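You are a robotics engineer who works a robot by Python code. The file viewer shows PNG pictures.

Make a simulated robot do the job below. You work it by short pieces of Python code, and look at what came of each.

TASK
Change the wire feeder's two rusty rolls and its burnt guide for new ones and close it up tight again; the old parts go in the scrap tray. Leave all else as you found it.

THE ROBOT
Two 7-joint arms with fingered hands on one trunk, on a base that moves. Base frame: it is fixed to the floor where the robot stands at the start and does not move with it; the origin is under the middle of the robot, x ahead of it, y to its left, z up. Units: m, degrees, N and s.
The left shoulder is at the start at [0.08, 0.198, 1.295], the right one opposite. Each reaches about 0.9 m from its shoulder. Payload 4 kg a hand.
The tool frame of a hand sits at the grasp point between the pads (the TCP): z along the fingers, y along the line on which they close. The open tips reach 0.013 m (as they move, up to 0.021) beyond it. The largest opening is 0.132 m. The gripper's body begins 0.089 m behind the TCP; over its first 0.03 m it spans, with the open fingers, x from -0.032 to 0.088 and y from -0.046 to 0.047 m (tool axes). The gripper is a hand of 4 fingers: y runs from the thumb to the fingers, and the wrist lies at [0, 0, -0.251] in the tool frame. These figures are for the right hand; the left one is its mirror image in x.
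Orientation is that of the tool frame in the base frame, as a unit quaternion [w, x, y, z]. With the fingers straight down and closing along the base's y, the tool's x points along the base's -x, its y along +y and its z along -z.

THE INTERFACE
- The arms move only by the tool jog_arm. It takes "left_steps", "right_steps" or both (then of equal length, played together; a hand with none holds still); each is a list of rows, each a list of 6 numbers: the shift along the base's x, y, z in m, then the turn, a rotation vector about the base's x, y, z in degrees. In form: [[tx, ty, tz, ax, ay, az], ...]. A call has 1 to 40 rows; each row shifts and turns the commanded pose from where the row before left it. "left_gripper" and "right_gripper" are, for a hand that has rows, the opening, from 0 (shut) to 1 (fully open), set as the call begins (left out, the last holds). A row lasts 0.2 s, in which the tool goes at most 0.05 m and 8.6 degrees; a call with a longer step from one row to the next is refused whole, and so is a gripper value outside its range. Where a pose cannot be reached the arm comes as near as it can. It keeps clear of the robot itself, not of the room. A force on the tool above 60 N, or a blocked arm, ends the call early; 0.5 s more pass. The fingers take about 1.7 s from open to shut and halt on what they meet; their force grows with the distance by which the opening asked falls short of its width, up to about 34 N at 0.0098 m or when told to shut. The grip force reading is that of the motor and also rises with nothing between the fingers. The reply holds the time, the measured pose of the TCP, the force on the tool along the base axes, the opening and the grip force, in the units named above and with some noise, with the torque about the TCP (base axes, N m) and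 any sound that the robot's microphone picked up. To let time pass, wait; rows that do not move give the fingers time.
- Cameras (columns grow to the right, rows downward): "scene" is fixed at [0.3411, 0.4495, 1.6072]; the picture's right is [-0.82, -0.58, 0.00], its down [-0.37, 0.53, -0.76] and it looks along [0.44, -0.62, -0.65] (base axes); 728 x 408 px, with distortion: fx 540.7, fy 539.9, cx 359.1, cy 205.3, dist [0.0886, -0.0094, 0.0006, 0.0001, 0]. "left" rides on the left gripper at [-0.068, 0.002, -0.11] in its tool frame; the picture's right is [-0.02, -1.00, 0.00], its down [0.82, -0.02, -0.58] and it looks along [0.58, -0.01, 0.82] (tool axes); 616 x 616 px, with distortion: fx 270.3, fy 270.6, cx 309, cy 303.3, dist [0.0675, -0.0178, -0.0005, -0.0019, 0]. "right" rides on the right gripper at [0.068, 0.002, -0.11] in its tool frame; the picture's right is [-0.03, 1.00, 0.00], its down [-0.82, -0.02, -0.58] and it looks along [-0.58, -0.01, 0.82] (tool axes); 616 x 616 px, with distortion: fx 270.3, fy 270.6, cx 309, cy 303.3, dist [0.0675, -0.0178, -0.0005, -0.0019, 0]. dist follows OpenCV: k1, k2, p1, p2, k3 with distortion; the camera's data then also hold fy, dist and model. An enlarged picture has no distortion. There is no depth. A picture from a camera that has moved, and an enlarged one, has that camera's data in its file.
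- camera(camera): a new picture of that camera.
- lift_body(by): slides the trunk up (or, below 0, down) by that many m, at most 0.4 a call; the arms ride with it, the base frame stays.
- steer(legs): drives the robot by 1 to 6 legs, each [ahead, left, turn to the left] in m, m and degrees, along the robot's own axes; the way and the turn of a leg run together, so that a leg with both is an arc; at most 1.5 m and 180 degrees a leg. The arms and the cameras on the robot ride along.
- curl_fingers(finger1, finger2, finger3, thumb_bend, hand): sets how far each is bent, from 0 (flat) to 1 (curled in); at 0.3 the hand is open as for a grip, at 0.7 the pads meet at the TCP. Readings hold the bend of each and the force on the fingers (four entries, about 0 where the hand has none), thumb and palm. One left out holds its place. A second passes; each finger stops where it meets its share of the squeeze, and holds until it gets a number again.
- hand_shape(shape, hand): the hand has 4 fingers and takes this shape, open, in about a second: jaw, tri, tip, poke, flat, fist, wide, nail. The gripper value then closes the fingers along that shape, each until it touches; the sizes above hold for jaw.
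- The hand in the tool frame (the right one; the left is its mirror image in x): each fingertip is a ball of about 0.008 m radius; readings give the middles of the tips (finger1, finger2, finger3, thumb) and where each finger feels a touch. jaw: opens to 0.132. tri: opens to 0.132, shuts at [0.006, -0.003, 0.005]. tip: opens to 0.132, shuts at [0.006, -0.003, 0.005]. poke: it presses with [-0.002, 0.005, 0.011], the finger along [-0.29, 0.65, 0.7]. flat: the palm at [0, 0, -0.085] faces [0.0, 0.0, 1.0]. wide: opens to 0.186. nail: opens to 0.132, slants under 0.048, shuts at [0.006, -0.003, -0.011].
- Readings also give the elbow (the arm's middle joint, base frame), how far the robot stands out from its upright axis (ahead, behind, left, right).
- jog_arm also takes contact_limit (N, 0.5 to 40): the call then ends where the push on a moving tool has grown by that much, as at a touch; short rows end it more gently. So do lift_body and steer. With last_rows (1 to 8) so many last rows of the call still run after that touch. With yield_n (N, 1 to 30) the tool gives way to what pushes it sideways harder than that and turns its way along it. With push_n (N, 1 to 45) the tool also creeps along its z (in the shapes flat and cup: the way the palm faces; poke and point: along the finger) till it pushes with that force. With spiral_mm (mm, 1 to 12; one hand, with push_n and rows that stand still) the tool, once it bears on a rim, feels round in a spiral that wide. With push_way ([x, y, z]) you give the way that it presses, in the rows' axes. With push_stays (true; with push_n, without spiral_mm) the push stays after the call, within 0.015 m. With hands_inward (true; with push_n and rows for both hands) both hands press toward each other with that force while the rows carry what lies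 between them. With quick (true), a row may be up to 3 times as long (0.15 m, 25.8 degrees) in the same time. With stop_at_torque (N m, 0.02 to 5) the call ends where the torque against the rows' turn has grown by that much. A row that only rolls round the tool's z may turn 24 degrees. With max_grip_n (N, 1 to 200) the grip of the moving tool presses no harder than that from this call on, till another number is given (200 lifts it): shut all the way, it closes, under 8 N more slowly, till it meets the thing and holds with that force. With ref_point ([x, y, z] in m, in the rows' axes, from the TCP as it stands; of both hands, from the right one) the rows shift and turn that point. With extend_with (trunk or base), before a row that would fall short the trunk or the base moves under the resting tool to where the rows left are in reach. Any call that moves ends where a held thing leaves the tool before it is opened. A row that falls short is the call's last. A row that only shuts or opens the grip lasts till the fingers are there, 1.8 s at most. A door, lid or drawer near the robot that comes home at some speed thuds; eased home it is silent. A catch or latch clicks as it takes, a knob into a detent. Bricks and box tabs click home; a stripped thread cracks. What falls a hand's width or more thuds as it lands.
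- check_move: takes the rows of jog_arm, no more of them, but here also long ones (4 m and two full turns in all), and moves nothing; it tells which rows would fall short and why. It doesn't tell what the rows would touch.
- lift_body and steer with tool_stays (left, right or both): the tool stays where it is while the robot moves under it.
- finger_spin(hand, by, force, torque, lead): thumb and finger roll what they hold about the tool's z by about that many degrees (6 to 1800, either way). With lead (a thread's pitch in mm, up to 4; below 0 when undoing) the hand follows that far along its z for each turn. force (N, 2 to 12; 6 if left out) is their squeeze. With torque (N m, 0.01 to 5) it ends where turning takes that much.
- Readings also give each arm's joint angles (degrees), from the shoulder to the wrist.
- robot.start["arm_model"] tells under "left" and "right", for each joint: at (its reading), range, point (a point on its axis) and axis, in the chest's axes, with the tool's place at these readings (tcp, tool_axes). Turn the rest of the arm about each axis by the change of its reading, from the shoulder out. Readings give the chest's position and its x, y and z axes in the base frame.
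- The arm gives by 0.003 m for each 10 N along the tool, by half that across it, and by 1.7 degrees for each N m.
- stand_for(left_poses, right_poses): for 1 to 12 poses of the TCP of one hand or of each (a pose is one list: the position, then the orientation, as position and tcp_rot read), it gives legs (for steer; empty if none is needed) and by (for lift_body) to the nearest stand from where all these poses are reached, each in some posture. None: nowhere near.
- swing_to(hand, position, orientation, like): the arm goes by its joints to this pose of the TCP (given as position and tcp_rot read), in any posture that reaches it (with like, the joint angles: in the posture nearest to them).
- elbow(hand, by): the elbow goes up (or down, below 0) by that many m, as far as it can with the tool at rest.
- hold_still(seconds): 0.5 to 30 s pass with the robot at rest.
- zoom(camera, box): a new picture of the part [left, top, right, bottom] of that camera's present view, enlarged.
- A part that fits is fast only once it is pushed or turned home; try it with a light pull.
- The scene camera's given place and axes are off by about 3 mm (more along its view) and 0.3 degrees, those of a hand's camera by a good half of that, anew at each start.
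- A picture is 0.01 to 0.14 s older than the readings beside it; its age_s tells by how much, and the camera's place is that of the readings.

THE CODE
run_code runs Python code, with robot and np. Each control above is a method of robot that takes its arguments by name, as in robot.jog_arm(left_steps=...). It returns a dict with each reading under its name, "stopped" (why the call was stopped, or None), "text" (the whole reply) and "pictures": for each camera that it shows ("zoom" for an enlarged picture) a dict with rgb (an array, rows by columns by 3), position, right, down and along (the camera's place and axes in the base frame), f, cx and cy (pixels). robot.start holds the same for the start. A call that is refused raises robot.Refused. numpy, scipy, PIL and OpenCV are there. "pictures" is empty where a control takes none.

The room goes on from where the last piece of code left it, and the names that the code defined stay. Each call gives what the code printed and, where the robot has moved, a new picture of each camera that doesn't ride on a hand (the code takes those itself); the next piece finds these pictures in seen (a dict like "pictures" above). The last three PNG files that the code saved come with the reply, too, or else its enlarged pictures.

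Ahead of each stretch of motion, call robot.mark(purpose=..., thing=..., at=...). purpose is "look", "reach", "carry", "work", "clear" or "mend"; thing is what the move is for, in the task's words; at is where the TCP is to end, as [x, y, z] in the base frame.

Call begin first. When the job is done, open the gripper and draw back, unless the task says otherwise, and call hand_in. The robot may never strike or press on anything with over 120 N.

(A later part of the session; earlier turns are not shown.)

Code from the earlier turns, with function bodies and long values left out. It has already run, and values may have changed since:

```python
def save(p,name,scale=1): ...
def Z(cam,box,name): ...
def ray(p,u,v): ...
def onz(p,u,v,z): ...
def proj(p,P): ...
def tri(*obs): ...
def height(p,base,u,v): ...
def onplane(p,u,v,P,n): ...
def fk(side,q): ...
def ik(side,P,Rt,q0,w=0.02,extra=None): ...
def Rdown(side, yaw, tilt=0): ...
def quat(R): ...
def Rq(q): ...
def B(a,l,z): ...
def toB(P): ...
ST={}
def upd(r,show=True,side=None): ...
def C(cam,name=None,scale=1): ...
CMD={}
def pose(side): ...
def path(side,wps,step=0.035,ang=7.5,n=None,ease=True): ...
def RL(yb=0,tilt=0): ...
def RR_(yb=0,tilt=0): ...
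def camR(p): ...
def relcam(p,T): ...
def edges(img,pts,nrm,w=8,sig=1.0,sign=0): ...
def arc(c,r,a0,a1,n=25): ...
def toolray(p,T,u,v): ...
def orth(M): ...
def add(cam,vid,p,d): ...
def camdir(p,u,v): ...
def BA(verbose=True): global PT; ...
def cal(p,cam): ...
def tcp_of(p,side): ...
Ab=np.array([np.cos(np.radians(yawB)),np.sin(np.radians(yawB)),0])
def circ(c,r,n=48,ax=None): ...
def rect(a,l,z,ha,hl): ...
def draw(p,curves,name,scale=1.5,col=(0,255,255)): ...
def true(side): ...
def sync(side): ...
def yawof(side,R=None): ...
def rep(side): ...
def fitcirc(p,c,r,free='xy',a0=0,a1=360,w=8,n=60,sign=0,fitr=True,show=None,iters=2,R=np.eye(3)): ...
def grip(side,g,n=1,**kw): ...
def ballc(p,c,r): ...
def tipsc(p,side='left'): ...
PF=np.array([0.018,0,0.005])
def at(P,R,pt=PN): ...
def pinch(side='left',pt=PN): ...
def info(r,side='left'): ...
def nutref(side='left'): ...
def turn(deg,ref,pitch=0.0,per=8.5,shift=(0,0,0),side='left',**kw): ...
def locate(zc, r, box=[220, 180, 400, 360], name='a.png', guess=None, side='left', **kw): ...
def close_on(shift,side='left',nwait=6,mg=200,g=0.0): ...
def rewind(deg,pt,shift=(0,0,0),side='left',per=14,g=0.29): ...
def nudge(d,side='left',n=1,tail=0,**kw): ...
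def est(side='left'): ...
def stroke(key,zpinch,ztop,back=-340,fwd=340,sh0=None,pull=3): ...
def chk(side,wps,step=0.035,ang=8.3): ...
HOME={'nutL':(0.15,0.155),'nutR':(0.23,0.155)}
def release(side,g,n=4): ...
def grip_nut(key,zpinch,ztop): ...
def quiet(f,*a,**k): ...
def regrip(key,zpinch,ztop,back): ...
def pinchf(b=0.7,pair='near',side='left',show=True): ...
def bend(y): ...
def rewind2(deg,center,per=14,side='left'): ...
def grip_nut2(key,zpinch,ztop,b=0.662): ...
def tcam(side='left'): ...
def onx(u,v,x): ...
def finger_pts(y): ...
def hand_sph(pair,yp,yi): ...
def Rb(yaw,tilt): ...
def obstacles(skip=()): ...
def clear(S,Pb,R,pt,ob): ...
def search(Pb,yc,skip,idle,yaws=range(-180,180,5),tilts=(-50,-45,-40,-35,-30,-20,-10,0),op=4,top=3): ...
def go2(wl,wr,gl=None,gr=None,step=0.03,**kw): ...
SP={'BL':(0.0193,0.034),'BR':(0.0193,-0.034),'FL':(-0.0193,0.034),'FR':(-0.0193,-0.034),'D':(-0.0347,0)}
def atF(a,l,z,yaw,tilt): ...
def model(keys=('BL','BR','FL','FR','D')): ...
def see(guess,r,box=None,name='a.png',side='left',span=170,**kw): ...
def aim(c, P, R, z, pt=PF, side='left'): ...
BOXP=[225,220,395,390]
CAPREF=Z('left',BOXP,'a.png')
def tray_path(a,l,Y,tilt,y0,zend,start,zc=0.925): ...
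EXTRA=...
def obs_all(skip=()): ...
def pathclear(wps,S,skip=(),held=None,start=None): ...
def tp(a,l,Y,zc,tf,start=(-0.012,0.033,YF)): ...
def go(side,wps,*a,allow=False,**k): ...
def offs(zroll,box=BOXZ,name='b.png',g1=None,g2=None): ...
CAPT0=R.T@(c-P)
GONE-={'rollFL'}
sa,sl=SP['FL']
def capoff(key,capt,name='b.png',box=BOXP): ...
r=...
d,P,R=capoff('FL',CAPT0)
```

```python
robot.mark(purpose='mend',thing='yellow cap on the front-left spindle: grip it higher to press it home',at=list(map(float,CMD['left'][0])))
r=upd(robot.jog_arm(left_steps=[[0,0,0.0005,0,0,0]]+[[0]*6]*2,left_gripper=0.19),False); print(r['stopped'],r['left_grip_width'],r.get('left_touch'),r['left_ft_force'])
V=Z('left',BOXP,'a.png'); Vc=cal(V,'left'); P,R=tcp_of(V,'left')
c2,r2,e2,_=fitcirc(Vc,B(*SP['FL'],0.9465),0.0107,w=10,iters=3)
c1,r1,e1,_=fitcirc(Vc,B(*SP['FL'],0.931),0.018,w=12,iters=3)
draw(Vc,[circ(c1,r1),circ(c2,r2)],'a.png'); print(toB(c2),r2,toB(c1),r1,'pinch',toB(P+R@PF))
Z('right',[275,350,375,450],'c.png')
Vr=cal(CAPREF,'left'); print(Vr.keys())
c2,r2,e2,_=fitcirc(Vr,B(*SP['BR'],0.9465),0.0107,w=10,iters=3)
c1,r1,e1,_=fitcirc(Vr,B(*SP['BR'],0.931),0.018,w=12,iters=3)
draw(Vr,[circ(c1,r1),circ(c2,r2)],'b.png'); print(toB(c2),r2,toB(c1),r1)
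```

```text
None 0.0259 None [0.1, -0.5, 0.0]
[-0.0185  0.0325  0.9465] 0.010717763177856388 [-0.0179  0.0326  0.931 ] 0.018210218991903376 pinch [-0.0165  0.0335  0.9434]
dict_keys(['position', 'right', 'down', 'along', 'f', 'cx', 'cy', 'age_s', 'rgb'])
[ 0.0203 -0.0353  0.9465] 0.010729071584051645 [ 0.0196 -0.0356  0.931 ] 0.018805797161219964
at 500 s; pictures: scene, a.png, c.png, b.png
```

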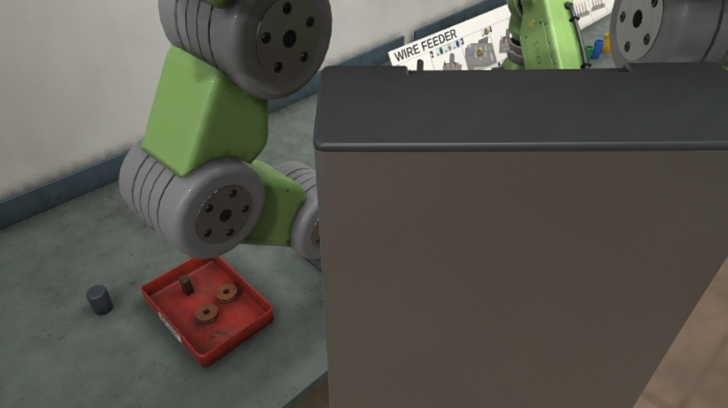

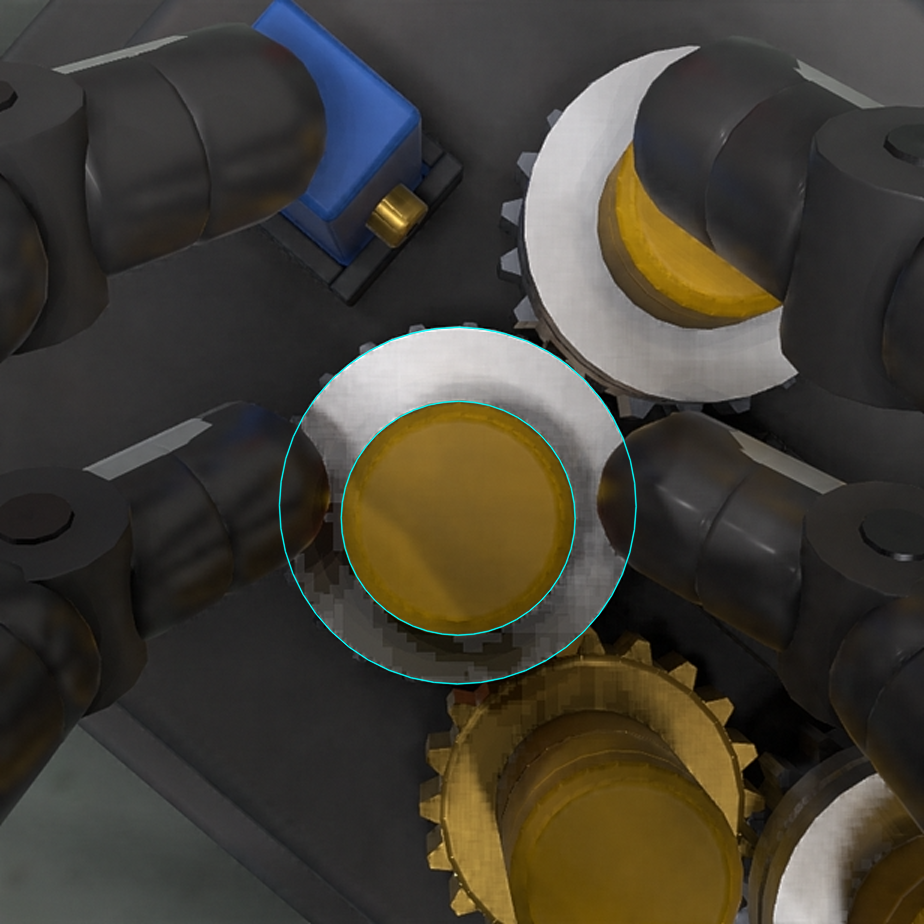

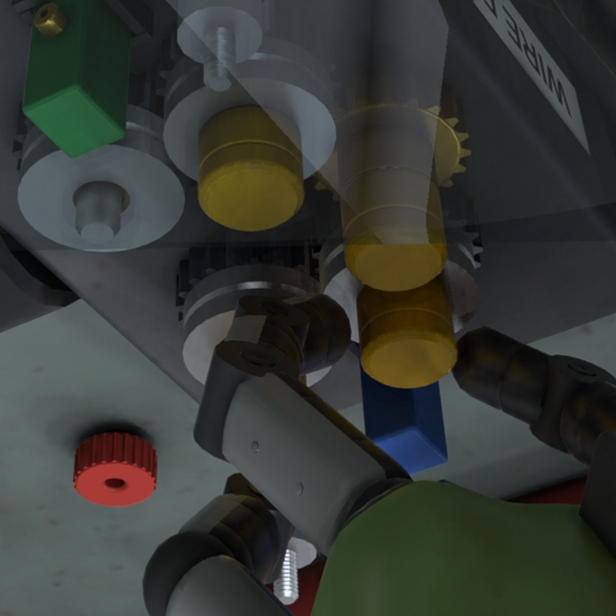

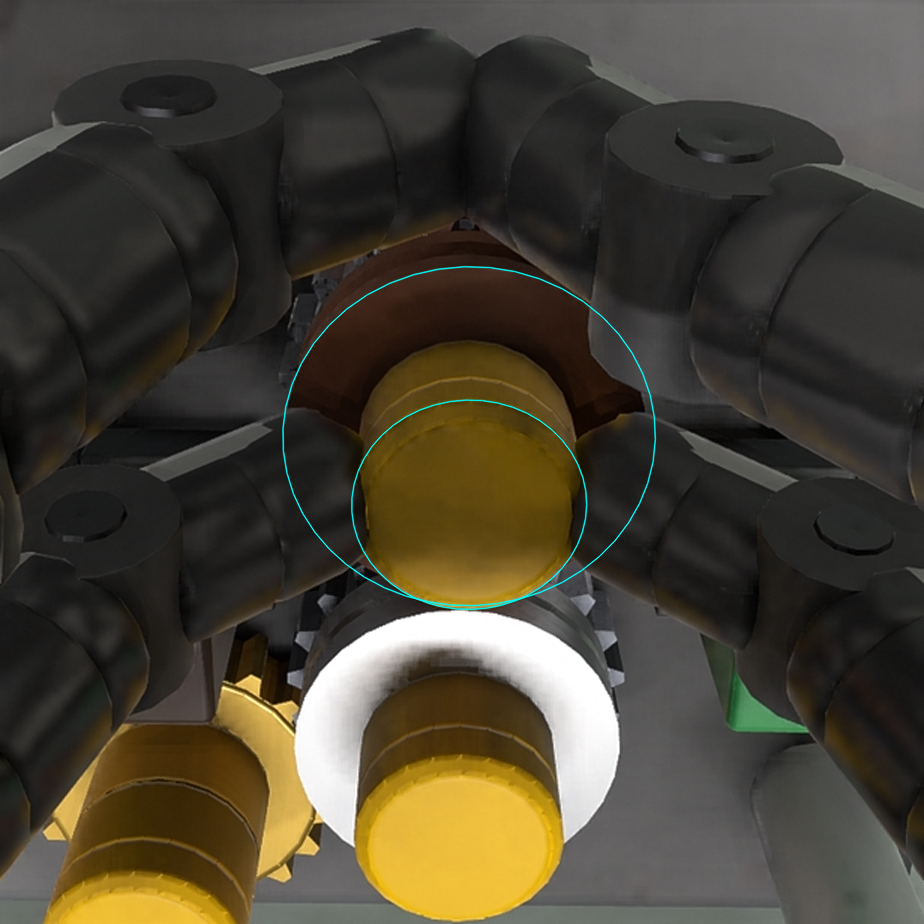

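```python
CMD['left']=est()
r=close_on(-0.001*Ab,nwait=8,mg=200)
robot.mark(purpose='work',thing='press the yellow cap home on the front-left spindle',at=list(map(float,CMD['left'][0]-[0,0,0.001])))
r=nudge([0,0,-0.008],n=8,tail=1,contact_limit=20)
print([k for k in r.keys() if not k.startswith(('left_','right_'))])
print(ST.get('left_touch'),ST['left_finger forces'])
d,P,R=capoff('FL',CAPT0)
Z('right',[275,350,375,450],'c.png')
```

```text
t 502.0 stopped: None base [0.4872, 0.08, -54.4] chest z 1.422
  left pos [ 0.7721 -0.1499  0.9581] B [-0.0078  0.0436  0.9581] zax [ 0.5009  0.2786 -0.8194] F [2.3, 2.9, 0.3] T [0.04, -0.05, 0.03] w 0.0069 gf 33.8 q [-43.6, -31.9, 71.1, 56.2, 34.1, -153.2, -86.5]
  w 0.0069 gf 33.8 ff [0.0, 30.4, 28.9, 0.0, 0.1, 0.1] bend [0.72, 0.67, 0.66, 0.71] meanF [0.36, 0.87, 0.34] F [2.3, 2.9, 0.3] T [0.04, -0.05, 0.03]
  tips [[-0.0181, 0.0048, 0.0036], [0.0177, 0.0144, 0.0041], [0.0173, -0.0148, 0.0039], [-0.0186, -0.0052, 0.0033]] touch [None, [0.02, 0.0105, 0.0047], [0.0189, -0.0103, 0.0036], None]
t 504.1 stopped: None base [0.4872, 0.08, -54.4] chest z 1.4232
  left pos [ 0.7711 -0.1533  0.9553] B [-0.0081  0.0401  0.9553] zax [ 0.5025  0.2732 -0.8202] F [5.3, 4.6, 17.5] T [0.01, 0.15, 0.02] w 0.007 gf 33.8 q [-43.6, -31.3, 70.1, 56.4, 33.4, -152.2, -87.2]
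  >> ["left joints allow a turn about the tool's z of: [90.0, -260.0]", 'heard: snap', 'stops so far: 2, the hardest at 65 N']
['stopped', 'text', 'time', "left joints allow a turn about the tool's z of", 'trunk travel left (down, up)', 'robot x, y, heading', 'stands out', 'chest position', 'chest axes', 'heard', 'stops so far', 'pictures']
[None, [0.0185, 0.0117, 0.0059], [0.0196, -0.0117, 0.0044], None] [0.0, 40.8, 32.7, 0.0, 0.1, 0.1]
  roll [-0.0188  0.0326  0.931 ] r 0.0182  cap top [-0.0174  0.0325  0.9458] r 0.0108  diff B [-0.0014  0.     -0.0148]  pinch [-0.0173  0.0337  0.9412]  cap axis in base [-0.007   0.0057  1.    ]
at 506 s; pictures: scene, b.png, c.png
```

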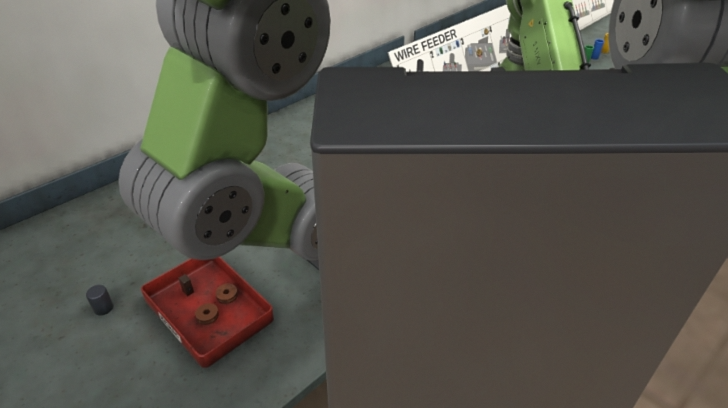

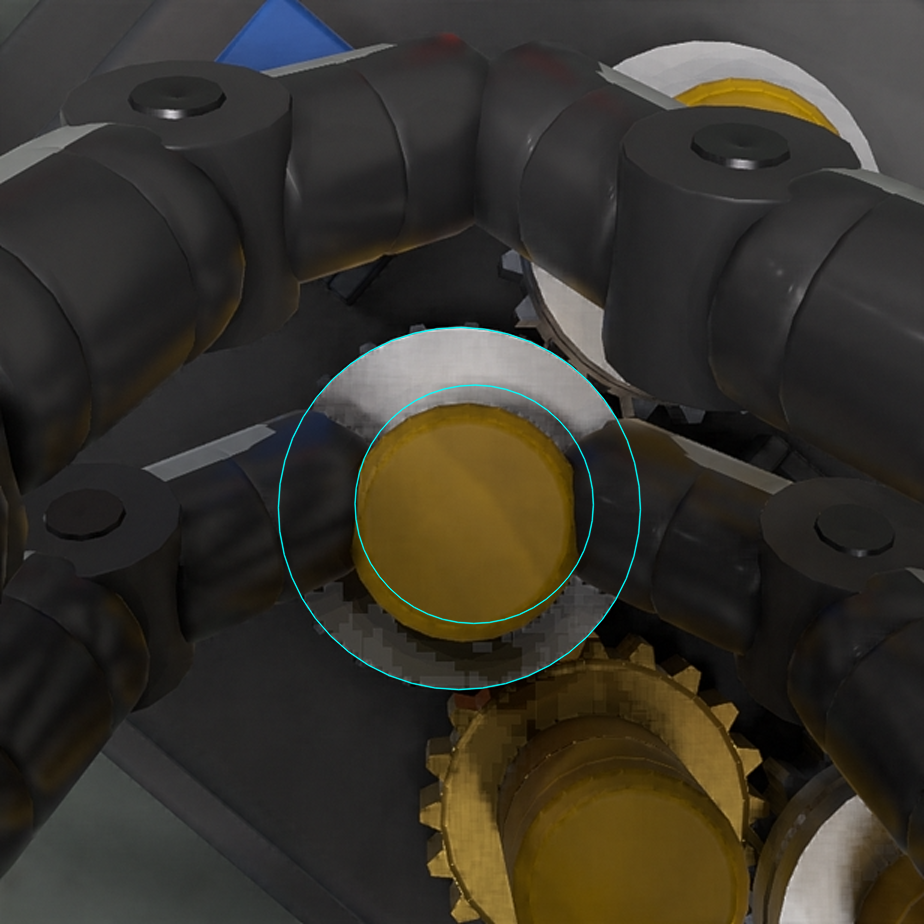

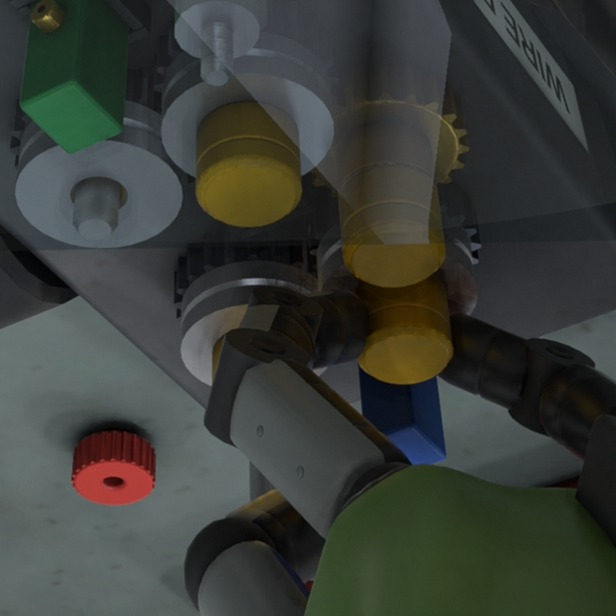

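```python
robot.mark(purpose='clear',thing='yellow cap on the front-left spindle',at=list(map(float,atF(sa,sl,0.975,-140,-35)[0])))
r=nudge([0,0,0.005],n=2,tail=1); print(r['left_ft_force'])
r=upd(robot.jog_arm(left_steps=[[0]*6]*2+[[0,0,0.008,0,0,0],[0,0,0.012,0,0,0],[0,0,0.012,0,0,0]],left_gripper=0.2),True,'left'); print(r['stopped'],r.get('heard'))
CMD['left']=est()
GONE-={'capFL'}
Z('right',[275,350,375,450],'c.png')
for gone in [{'capBR'},set()]:
    G0=set(GONE); GONE=(GONE-{'capBR'})|gone
    for yaw in [-180,180-10,-170,0]:
      for tilt in [-8,-15]:
        out=[]
        for yp,yi in [(14,5),(19,19)]:
            P,R=atF(0,0,0.940,yaw,tilt)
            out.append(pathclear([(P,R)],hand_sph('far',yp,yi),start=(P+[0,0,0.03],R))[0])
        print(gone,yaw,tilt,out)
    GONE=G0
print(GONE)
```

```text
t 506.9 stopped: None base [0.4871, 0.08, -54.4] chest z 1.4216
  left pos [ 0.7723 -0.1515  0.9566] B [-0.0073  0.0421  0.9566] zax [ 0.5018  0.2764 -0.8196] F [3.3, 4.2, 7.4] T [-0.03, 0.01, 0.02] w 0.007 gf 33.3 q [-43.6, -31.6, 70.6, 56.2, 33.7, -152.6, -87.0]
  >> ["left joints allow a turn about the tool's z of: [90.0, -260.0]", 'stops so far: 2, the hardest at 65 N']
[3.3, 4.2, 7.4]
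t 509.9 stopped: None base [0.4872, 0.08, -54.4] chest z 1.4219
  left pos [ 0.7702 -0.1527  0.9867] B [-0.0091  0.0405  0.9867] zax [ 0.5018  0.2764 -0.8196] F [0.2, -0.8, 0.2] T [0.03, -0.01, 0.0] w 0.0263 gf 0.1 q [-43.8, -35.2, 79.5, 53.3, 38.6, -158.7, -82.6]
None None
{'capBR'} -180 -8 [(2.6, 'capFR'), (0.7, 'capFR')]
{'capBR'} -180 -15 [(1.3, 'capFL'), (-0.3, 'capFL')]
{'capBR'} 170 -8 [(0.3, 'capFR'), (-2.7, 'capFR')]
{'capBR'} 170 -15 [(-0.6, 'capFR'), (-3.5, 'capFR')]
{'capBR'} -170 -8 [(0.3, 'capFL'), (-4.6, 'capBL')]
{'capBR'} -170 -15 [(-0.6, 'capFL'), (-3.5, 'capFL')]
{'capBR'} 0 -8 [(-9.5, 'capD'), (0.0, 'capD')]
{'capBR'} 0 -15 [(-5.2, 'capD'), (-0.3, 'capBL')]
set() -180 -8 [(2.6, 'capFR'), (0.4, 'capBR')]
set() -180 -15 [(1.3, 'capFL'), (-0.3, 'capFL')]
set() 170 -8 [(0.3, 'capFR'), (-4.6, 'capBR')]
set() 170 -15 [(-0.6, 'capFR'), (-3.5, 'capFR')]
set() -170 -8 [(0.3, 'capFL'), (-4.6, 'capBL')]
set() -170 -15 [(-0.6, 'capFL'), (-3.5, 'capFL')]
set() 0 -8 [(-9.5, 'capD'), (0.0, 'capD')]
set() 0 -15 [(-5.2, 'capD'), (-0.3, 'capBR')]
{'nozC', 'guideC', 'capBR'}
at 510 s; pictures: scene, c.png
```

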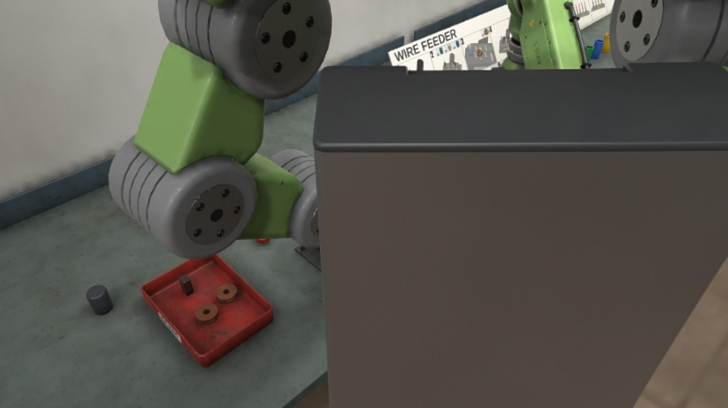

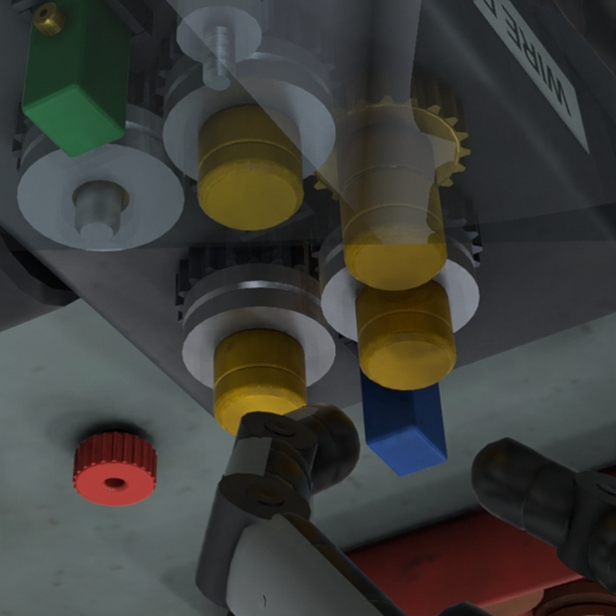

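```python
sa,sl=SP['BR']
for tilt in [-10,-20,-28,-35]:
    row=[]
    for yaw in [-180,-170,-160,-150,-140]:
        out=[]
        for yp,yi in [(15.5,5),(21,21)]:
            P,R=atF(sa,sl,0.9435,yaw,tilt)
            out.append(pathclear([(P,R)],hand_sph('far',yp,yi),start=(P+[0,0,0.03],R),skip=('spBR','rollBR'))[0])
        row.append((yaw,min(out)))
    print(tilt,row)
hc=HOME['capBR']
for yaw,tilt in [(-145,-28),(-150,-28),(-145,-35),(-150,-35),(-155,-28)]:
    P,R=atF(hc[0],hc[1],0.8625,yaw,tilt)
    print(yaw,tilt,pathclear([(P,R)],hand_sph('far',24,24),start=(P+[0,0,0.05],R),skip=('table',)), chk('left',[atF(0.1,0.0,1.0,yaw,tilt),(P+[0,0,0.05],R),(P,R)],0.04))
```

```text
-10 [(-180, (4.2, 'guideG')), (-170, (8.3, 'guideG')), (-160, (12.2, 'guideG')), (-150, (11.9, 'rollFR')), (-140, (9.2, 'rollFR'))]
-20 [(-180, (3.4, 'guideG')), (-170, (7.5, 'guideG')), (-160, (11.2, 'guideG')), (-150, (11.9, 'rollFR')), (-140, (8.2, 'capFR'))]
-28 [(-180, (2.7, 'guideG')), (-170, (6.3, 'guideG')), (-160, (9.9, 'guideG')), (-150, (10.8, 'capFR')), (-140, (6.9, 'capFR'))]
-35 [(-180, (1.6, 'guideG')), (-170, (5.1, 'guideG')), (-160, (8.8, 'guideG')), (-150, (9.3, 'capFR')), (-140, (5.2, 'capFR'))]
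-145 -28 [(2.6, 'motor')] every row is in reach
-150 -28 [(4.5, 'motor')] every row is in reach
-145 -35 [(-3.6, 'motor')] every row is in reach
-150 -35 [(-2.5, 'motor')] every row is in reach
-155 -28 [(5.0, 'capBRt')] every row is in reach
at 510 s; pictures: scene
```

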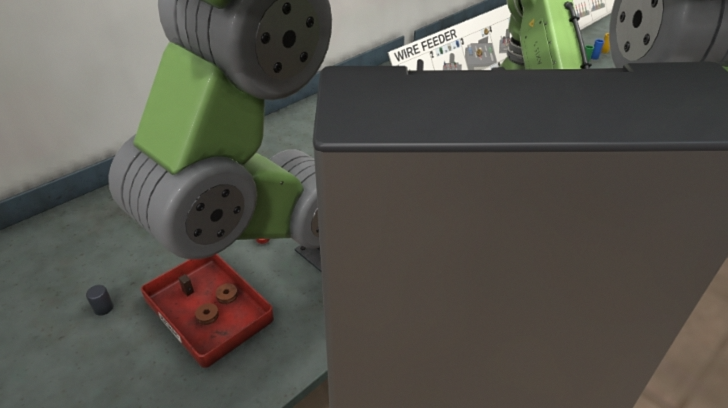

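```python
p0=toB(CMD['left'][0]+CMD['left'][1]@PF)
W=[atF(0.03,0.025,1.0,-141,-32),atF(0.19,0.0,0.97,-146,-22),atF(hc[0],hc[1],0.92,-147,-20),atF(hc[0],hc[1],0.88,-147,-20)]
pc=pathclear(W,hand_sph('far',23,23)); print(pc)
Pq,Rq_=atF(hc[0],hc[1],0.862,-147,-20); print(pathclear([(Pq,Rq_)],hand_sph('far',23,23),start=W[-1],skip=('table','capBRt')))
if min(x[0] for x in pc)>3:
    robot.mark(purpose='reach',thing='yellow cap of the back-right spindle',at=list(map(float,Pq)))
    r=go('left',W,grip=0.23,step=0.03)
    c,P,R,V=see(B(hc[0],hc[1],0.865),0.0107)
```

```text
[(20.8, 'capFL'), (41.5, 'studL'), (34.4, 'motor'), (10.4, 'capBRt')]
[(10.2, 'motor')]
t 512.7 stopped: None base [0.4872, 0.08, -54.4] chest z 1.4213
  left pos [ 1.0075 -0.2391  0.8905] B [ 0.24   -0.0007  0.8905] zax [ 0.3153  0.1323 -0.9397] F [0.1, -0.5, -0.1] T [0.01, 0.0, -0.01] w 0.0301 gf 0.1 q [-5.2, 6.9, 33.4, 52.2, 15.2, -108.9, -153.4]
  >> ["left joints allow a turn about the tool's z of: [20.0, -320.0]", 'stops so far: 2, the hardest at 65 N']
  circle B [ 0.226  -0.0098  0.865 ] r 0.0107 res 0.00005  minus far pinch (B axes) [-0.0018 -0.0011 -0.0146]
at 513 s; pictures: scene, a.png
```

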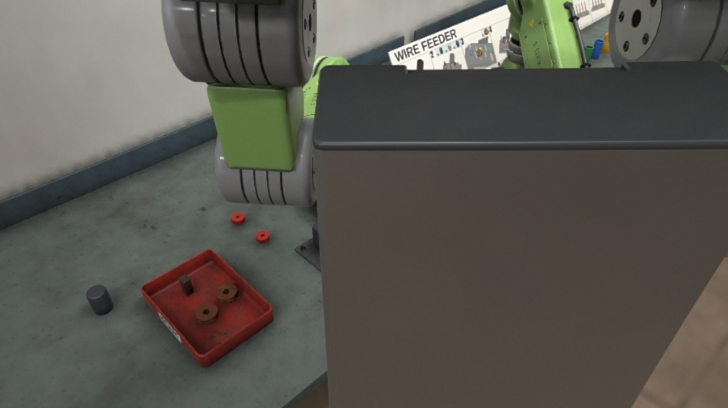

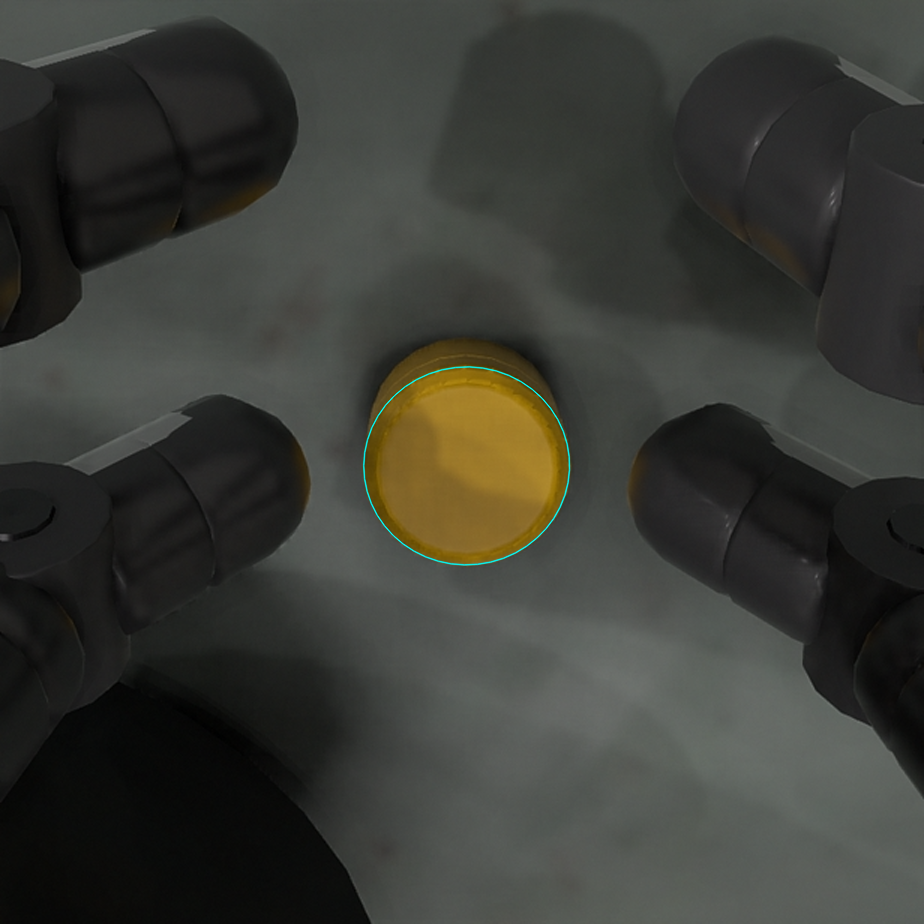

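```python
CMD['left']=est()
d=aim(c,P,R,0.8622); d[:2]*=0.75
r=nudge(d,n=3,tail=1)
c,P,R,V=see(c,0.0107); print(toB(P+R@PF), toB(est()[0]+est()[1]@PF))
```

```text
t 513.7 stopped: None base [0.4872, 0.08, -54.4] chest z 1.4158
  left pos [ 1.0072 -0.2398  0.8738] B [ 0.2399 -0.0014  0.8738] zax [ 0.3153  0.1323 -0.9397] F [3.5, -1.7, 3.2] T [0.12, 0.28, -0.07] w 0.03 gf 0.0 q [-5.3, 8.1, 30.9, 52.3, 14.6, -107.5, -153.7]
  >> ["left joints allow a turn about the tool's z of: [20.0, -320.0]", 'stops so far: 2, the hardest at 65 N']
  circle B [ 0.2269 -0.0091  0.865 ] r 0.0107 res 0.00007  minus far pinch (B axes) [-0.0015 -0.0003  0.0006]
[ 0.2284 -0.0088  0.8644] [ 0.2277 -0.0092  0.8637]
at 514 s; pictures: scene, a.png
```

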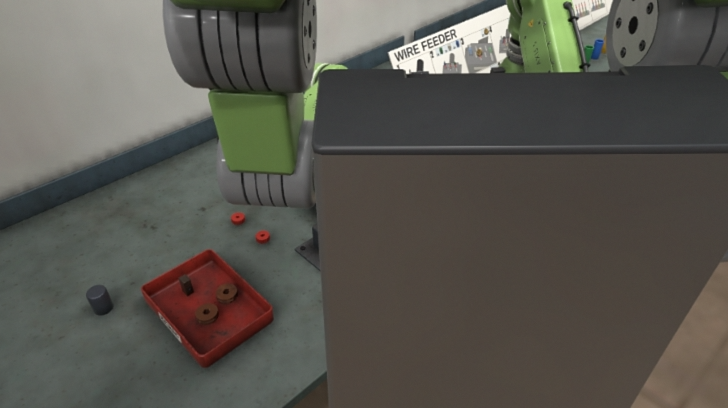

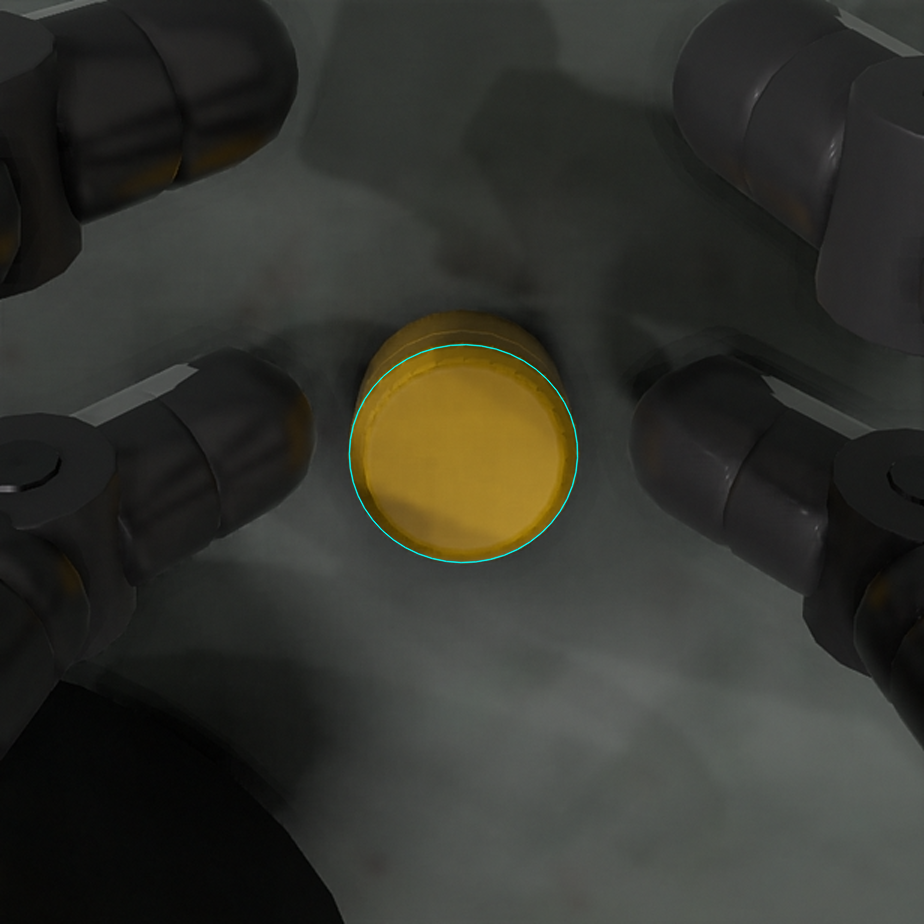

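```python
r=upd(robot.hold_still(seconds=0.5),False); print(r.get('left_mean force'),r['left_ft_torque'],r.get('left_touch'),r['left_finger forces'])
p=C('left','a.png',1.5)
Z('right',[150,300,400,550],'b.png')
```

```text
[3.67, -0.89, 2.4] [0.1, 0.24, -0.05] [None, [0.0252, 0.0523, -0.0428], None, None] [0.1, 4.2, 0.1, 0.1, 0.1, 0.0]
at 514 s; pictures: scene, a.png, b.png
```

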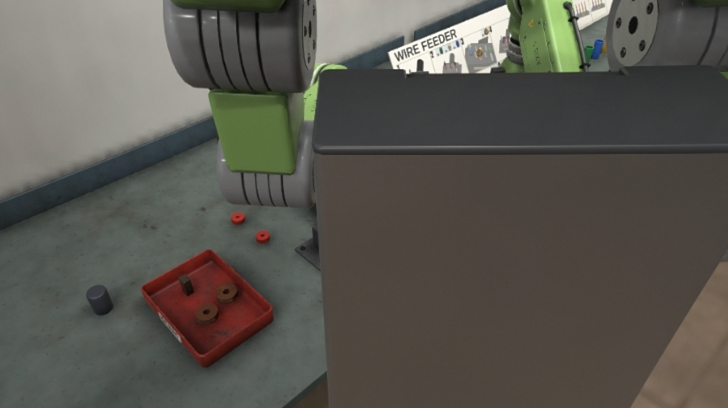

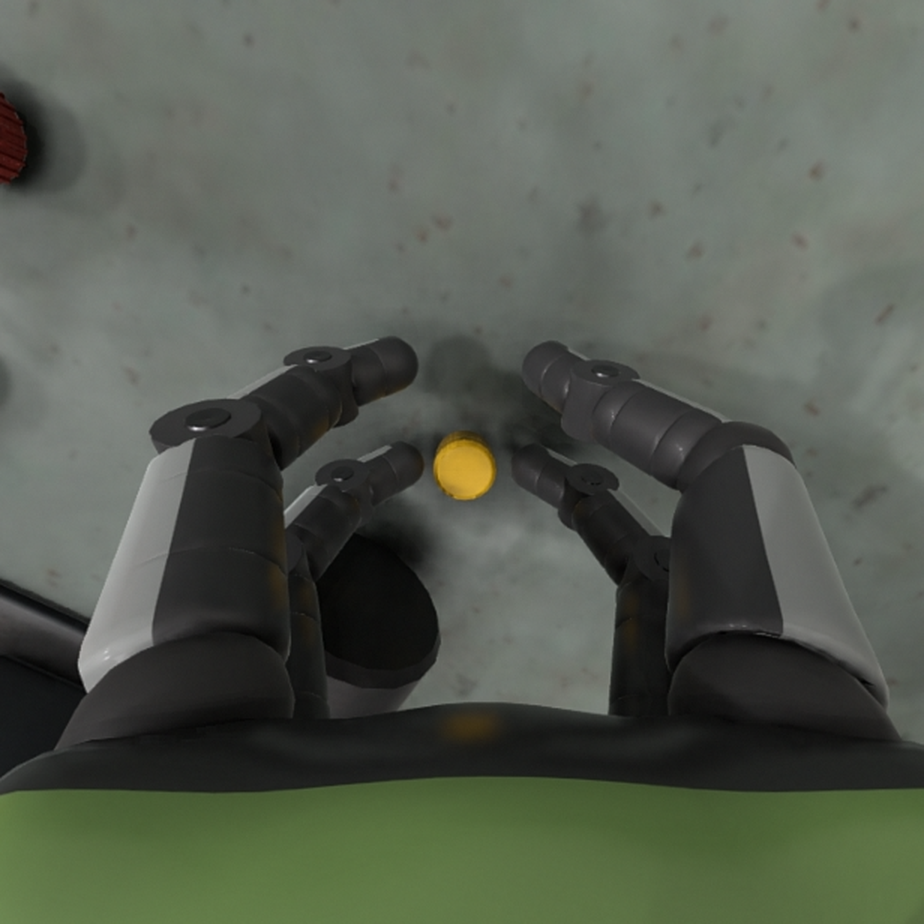

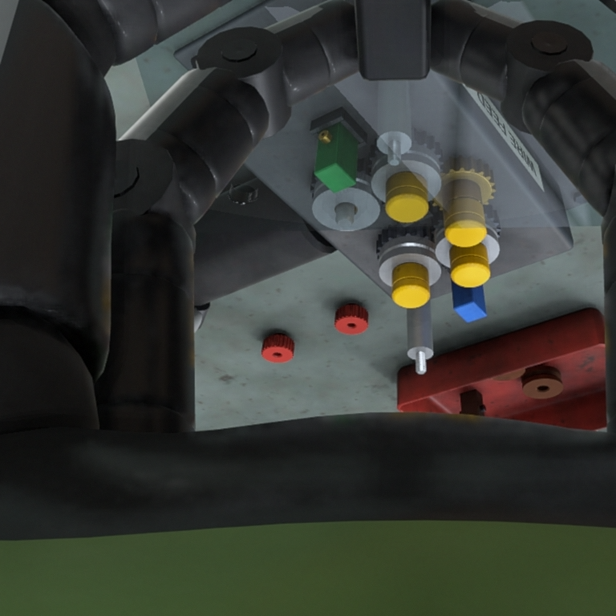

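```python
Pe,Re=est(); CMD['left']=(Pe,Re)
pe=Pe+Re@PF; tgt=pe+(c-(P+R@PF))*[0.6,0.6,0]; tgt[2]=0.8622
r=go('left',[at(tgt,RL(-147,-12),PF)],step=0.02,ang=4.5)
r=upd(robot.hold_still(seconds=0.5),False); print(r.get('left_mean force'),r.get('left_touch'))
c,P,R,V=see(c,0.0107); print(toB(P+R@PF), toB(est()[0]+est()[1]@PF))
```

```text
t 515.0 stopped: None base [0.4871, 0.08, -54.4] chest z 1.4164
  left pos [ 1.0065 -0.2384  0.8689] B [ 0.2389 -0.0002  0.8689] zax [ 0.1973  0.078  -0.9772] F [-0.2, 0.1, 0.4] T [-0.02, 0.0, -0.01] w 0.0306 gf 0.0 q [-1.4, 8.4, 31.6, 51.5, 22.5, -107.8, -157.2]
  >> ["left joints allow a turn about the tool's z of: [10.0, -330.0]", 'stops so far: 2, the hardest at 65 N']
[-0.42, 0.16, 0.33] None
  circle B [ 0.2273 -0.0081  0.865 ] r 0.0105 res 0.00004  minus far pinch (B axes) [ 0.0017 -0.      0.0058]
[ 0.2256 -0.0081  0.8592] [ 0.2254 -0.0089  0.8597]
at 515 s; pictures: scene, a.png
```

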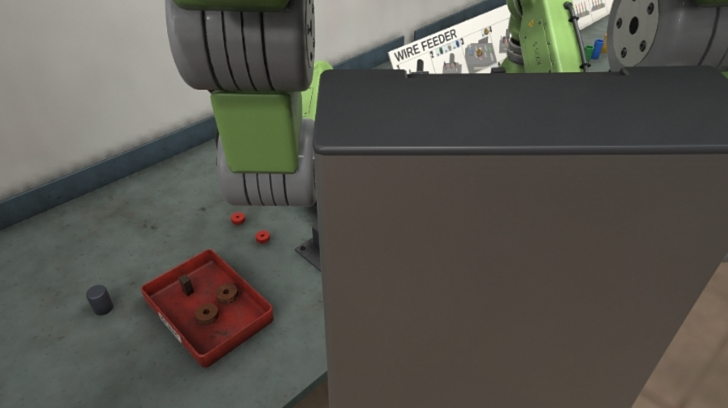

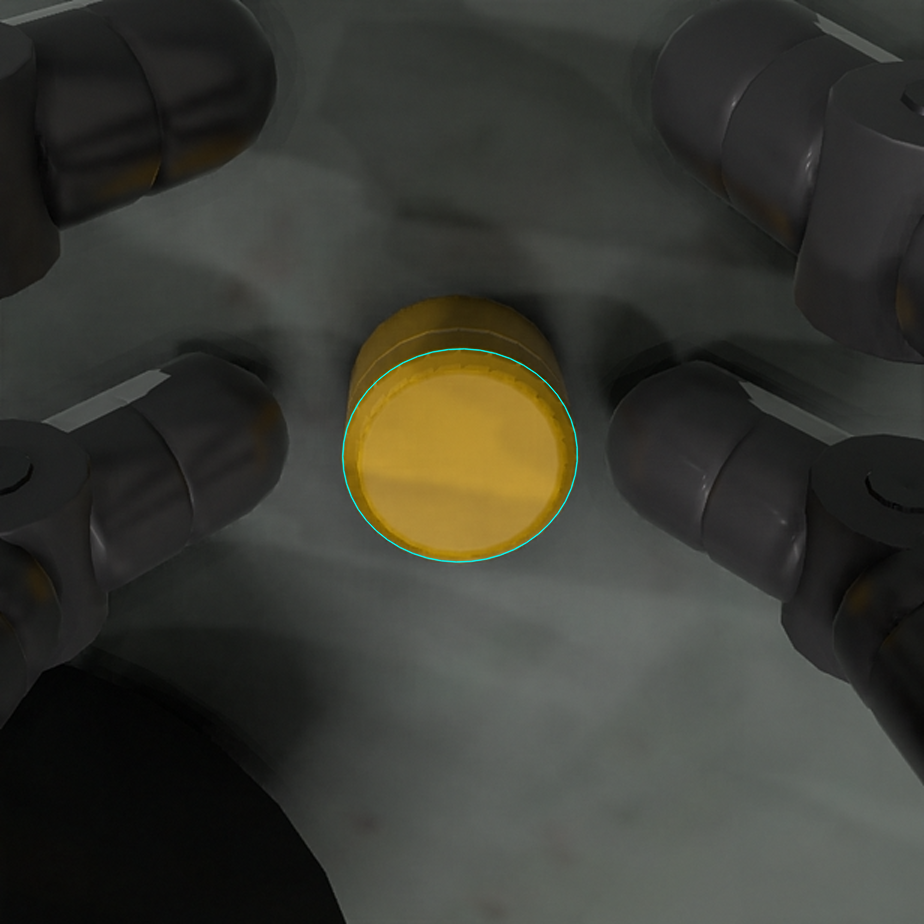

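```python
d=(c-(P+R@PF))*0.6; d[2]=0.0016
r=close_on(d,nwait=8,mg=200)
c,P,R,V=see(c,0.0107,name='b.png')
CAPT0=R.T@(c-P); print('cap top in tool',CAPT0,toB(P+R@PF), toB(est()[0]+est()[1]@PF)); CAP_R0=R.copy()
EXTRA.pop('capBRt',None)
CMD['left']=est()
p0=toB(CMD['left'][0]+CMD['left'][1]@PF)
W=[atF(p0[0]+0.004,p0[1],0.90,-147,-12),atF(p0[0]-0.005,p0[1],0.95,-147,-12),atF(0.1,-0.03,0.985,-152,-12),atF(sa+0.006,sl,0.98,-155,-12),atF(sa+0.0005,sl,0.958,-155,-12)]
print(pathclear(W,hand_sph('far',15.5,5)))
print(chk('left',W,0.03))
```

```text
t 517.4 stopped: None base [0.4872, 0.08, -54.4] chest z 1.4165
  left pos [ 1.0085 -0.2376  0.8699] B [0.2407 0.001  0.8699] zax [ 0.1992  0.0784 -0.9768] F [0.1, 0.9, -0.5] T [0.02, -0.05, 0.03] w 0.0061 gf 34.1 q [-1.3, 8.3, 31.8, 51.7, 22.5, -108.0, -157.2]
  w 0.0061 gf 34.1 ff [0.0, 29.9, 30.0, 0.0, 0.0, 0.0] bend [0.72, 0.66, 0.66, 0.72] meanF [0.03, -0.16, 0.01] F [0.1, 0.9, -0.5] T [0.02, -0.05, 0.03]
  tips [[-0.0182, 0.0058, 0.004], [0.0185, 0.0155, 0.0041], [0.0187, -0.0155, 0.0039], [-0.018, -0.0043, 0.0038]] touch [None, [0.0186, 0.0114, 0.0052], [0.0171, -0.0118, 0.0051], None]
  circle B [ 0.2259 -0.0085  0.865 ] r 0.0106 res 0.00008  minus far pinch (B axes) [-0.0005 -0.0001  0.0045]
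cap top in tool [0.0175 0.0001 0.0005] [ 0.2263 -0.0083  0.8605] [ 0.2267 -0.0082  0.8608]
[(6.6, 'table'), (35.9, 'motor'), (42.1, 'motor'), (29.1, 'spBR'), (9.4, 'spBR')]
every row is in reach
at 520 s; pictures: scene, b.png
```

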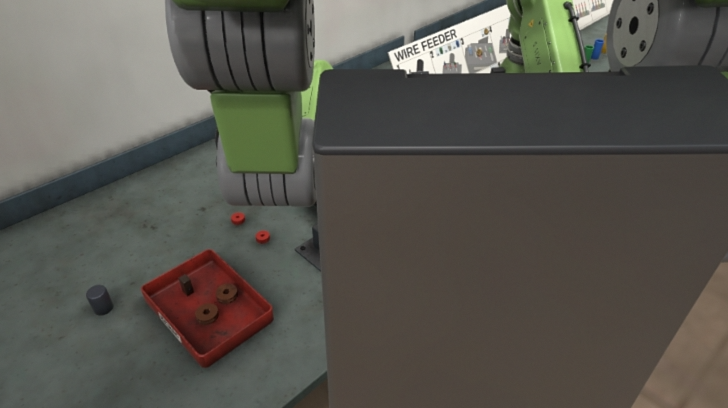

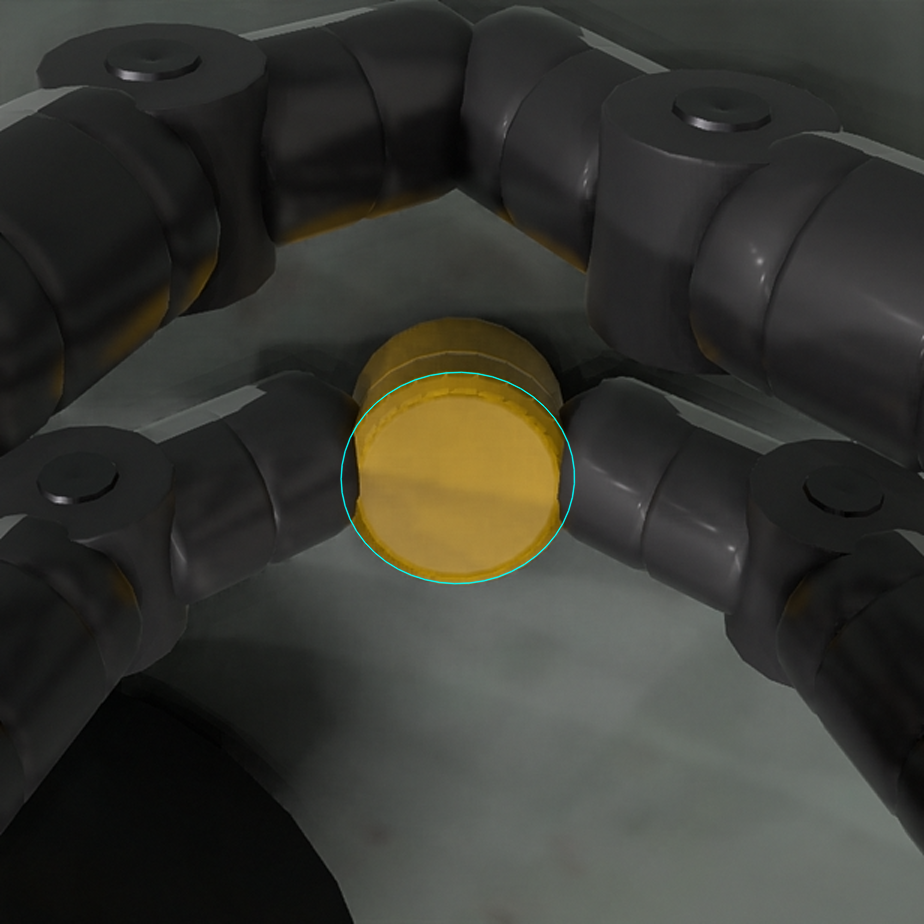

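```python
robot.mark(purpose='carry',thing='yellow cap back onto the back-right spindle',at=list(map(float,atF(sa,sl,0.943,-155,-12)[0])))
r=go('left',W,step=0.03)
def capoff2(key,capt,name='b.png',box=BOXP,r_roll=0.0181,r_cap=0.01074):
    V=Z('left',box,name); Vc=cal(V,'left'); P,R=tcp_of(V,'left'); o=np.array(Vc['position'])
    c2,r2,e2,_=fitcirc(Vc,P+R@capt,0.0107,w=6,iters=3)
    c1,r1,e1,_=fitcirc(Vc,B(*SP[key],0.931),0.018,w=12,iters=3)
    draw(Vc,[circ(c1,r1),circ(c2,r2)],name)
    c2s=o+(c2-o)*r_cap/r2; c1s=o+(c1-o)*r_roll/r1
    print('  roll',toB(c1),'r %.4f'%r1,toB(c1s),' cap top',toB(c2),'r %.4f'%r2,toB(c2s),'\n  diff B',toB(c1)-toB(c2s),' size-based',toB(c1s)-toB(c2s),' pinch',toB(P+R@PF),' axis',R@(CAP_R0.T@np.array([0,0,1.])))
    return (c1-c2s)*[1,1,0],P,R
d,P,R=capoff2('BR',CAPT0)
Z('right',[245,345,345,445],'c.png')
```

```text
t 523.1 stopped: None base [0.4872, 0.08, -54.4] chest z 1.4107
  left pos [ 0.799  -0.2287  0.969 ] B [ 0.0332 -0.0289  0.969 ] zax [ 0.2003  0.0492 -0.9785] F [-0.7, -0.2, 0.5] T [0.02, 0.0, 0.02] w 0.0061 gf 33.9 q [-27.1, -22.4, 62.9, 68.3, 42.1, -140.9, -123.7]
  >> ["left joints allow a turn about the tool's z of: [60.0, -300.0]", 'stops so far: 2, the hardest at 65 N']
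  roll [ 0.0183 -0.034   0.931 ] r 0.0165 [ 0.0134 -0.0364  0.9163]  cap top [ 0.0182 -0.0374  0.9629] r 0.0105 [ 0.017  -0.038   0.9602] 
  diff B [ 0.0013  0.004  -0.0292]  size-based [-0.0037  0.0017 -0.0439]  pinch [ 0.0187 -0.0372  0.9585]  axis [0.0102 0.0024 0.9999]
at 525 s; pictures: scene, b.png, c.png
```

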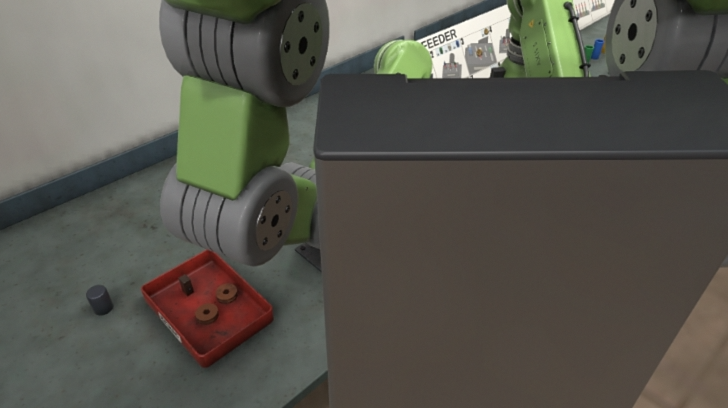

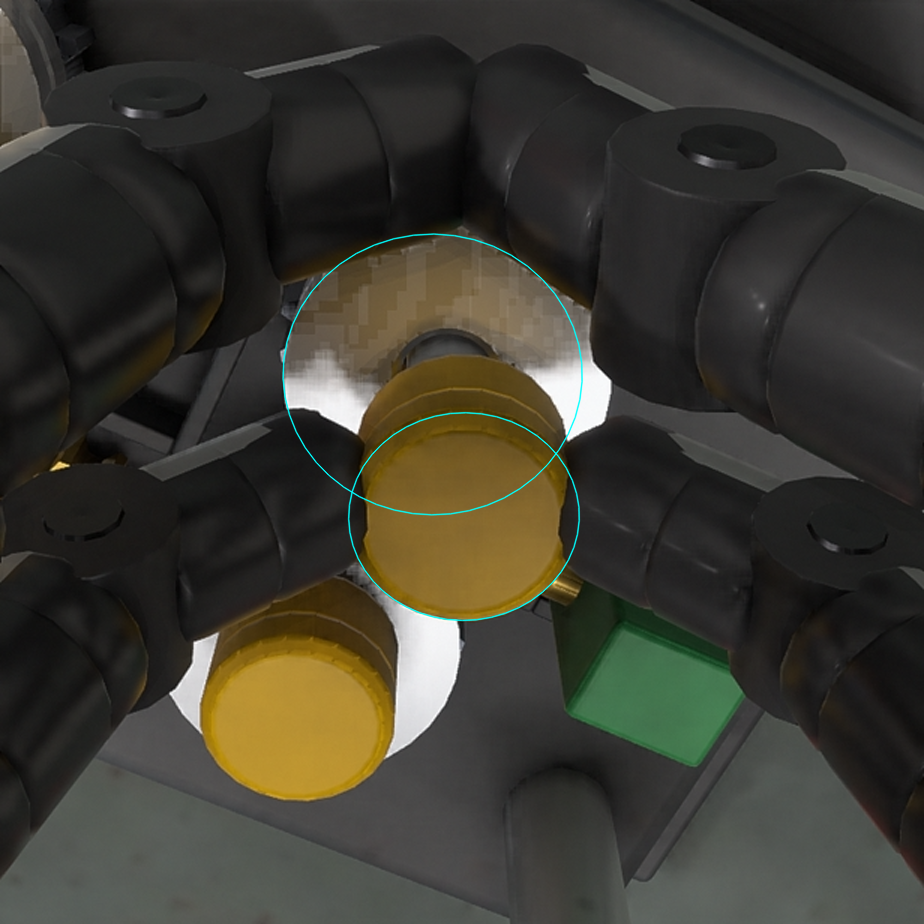

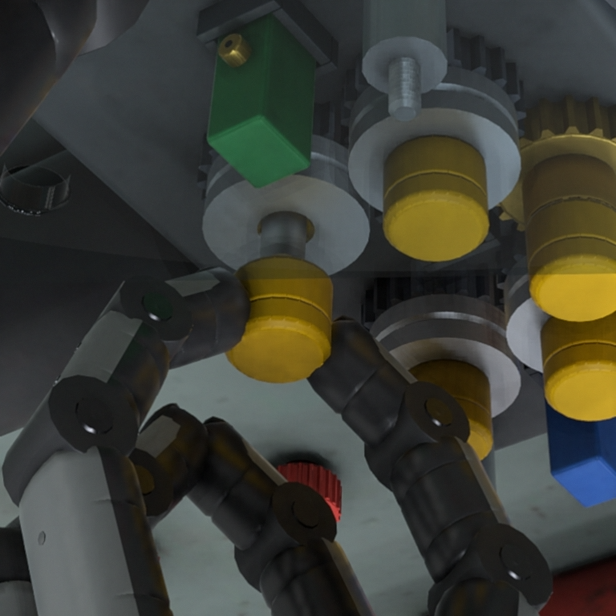

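```python
def capoff3(name='b.png',gpx=None):
    V=Z('left',BOXP,name); Vc=cal(V,'left'); P,R=tcp_of(V,'left'); o=np.array(Vc['position'])
    c2,r2,e2,_=fitcirc(Vc,P+R@CAPT0,0.0107,w=6,iters=3)
    c3,r3,e3,_=fitcirc(Vc,onz(Vc,*gpx,0.9465) if gpx else B(*SP['FR'],0.9465),0.0107,w=10,iters=3)
    c2s=o+(c2-o)*0.01074/r2; c3s=o+(c3-o)*0.01074/r3
    tgt=c3s+0.0386*Ab
    roll=tgt-[0,0,0.0155]
    draw(Vc,[circ(c3,r3),circ(c2,r2),circ(roll,0.018),circ(roll,0.0063)],name)
    print('  FR cap',toB(c3s),'r %.4f'%r3,' held cap',toB(c2s),'r %.4f'%r2,' diff B',toB(tgt)-toB(c2s),' pinch',toB(P+R@PF))
    return tgt-c2s,P,R
d,P,R=capoff3(gpx=(297/1.5,719/1.5))
```

```text
FR cap [-0.0192 -0.0359  0.9459] r 0.0107  held cap [ 0.0173 -0.0378  0.961 ] r 0.0106  diff B [ 0.0021  0.0019 -0.0152]  pinch [ 0.0187 -0.0371  0.9587]
at 527 s; pictures: b.png
```

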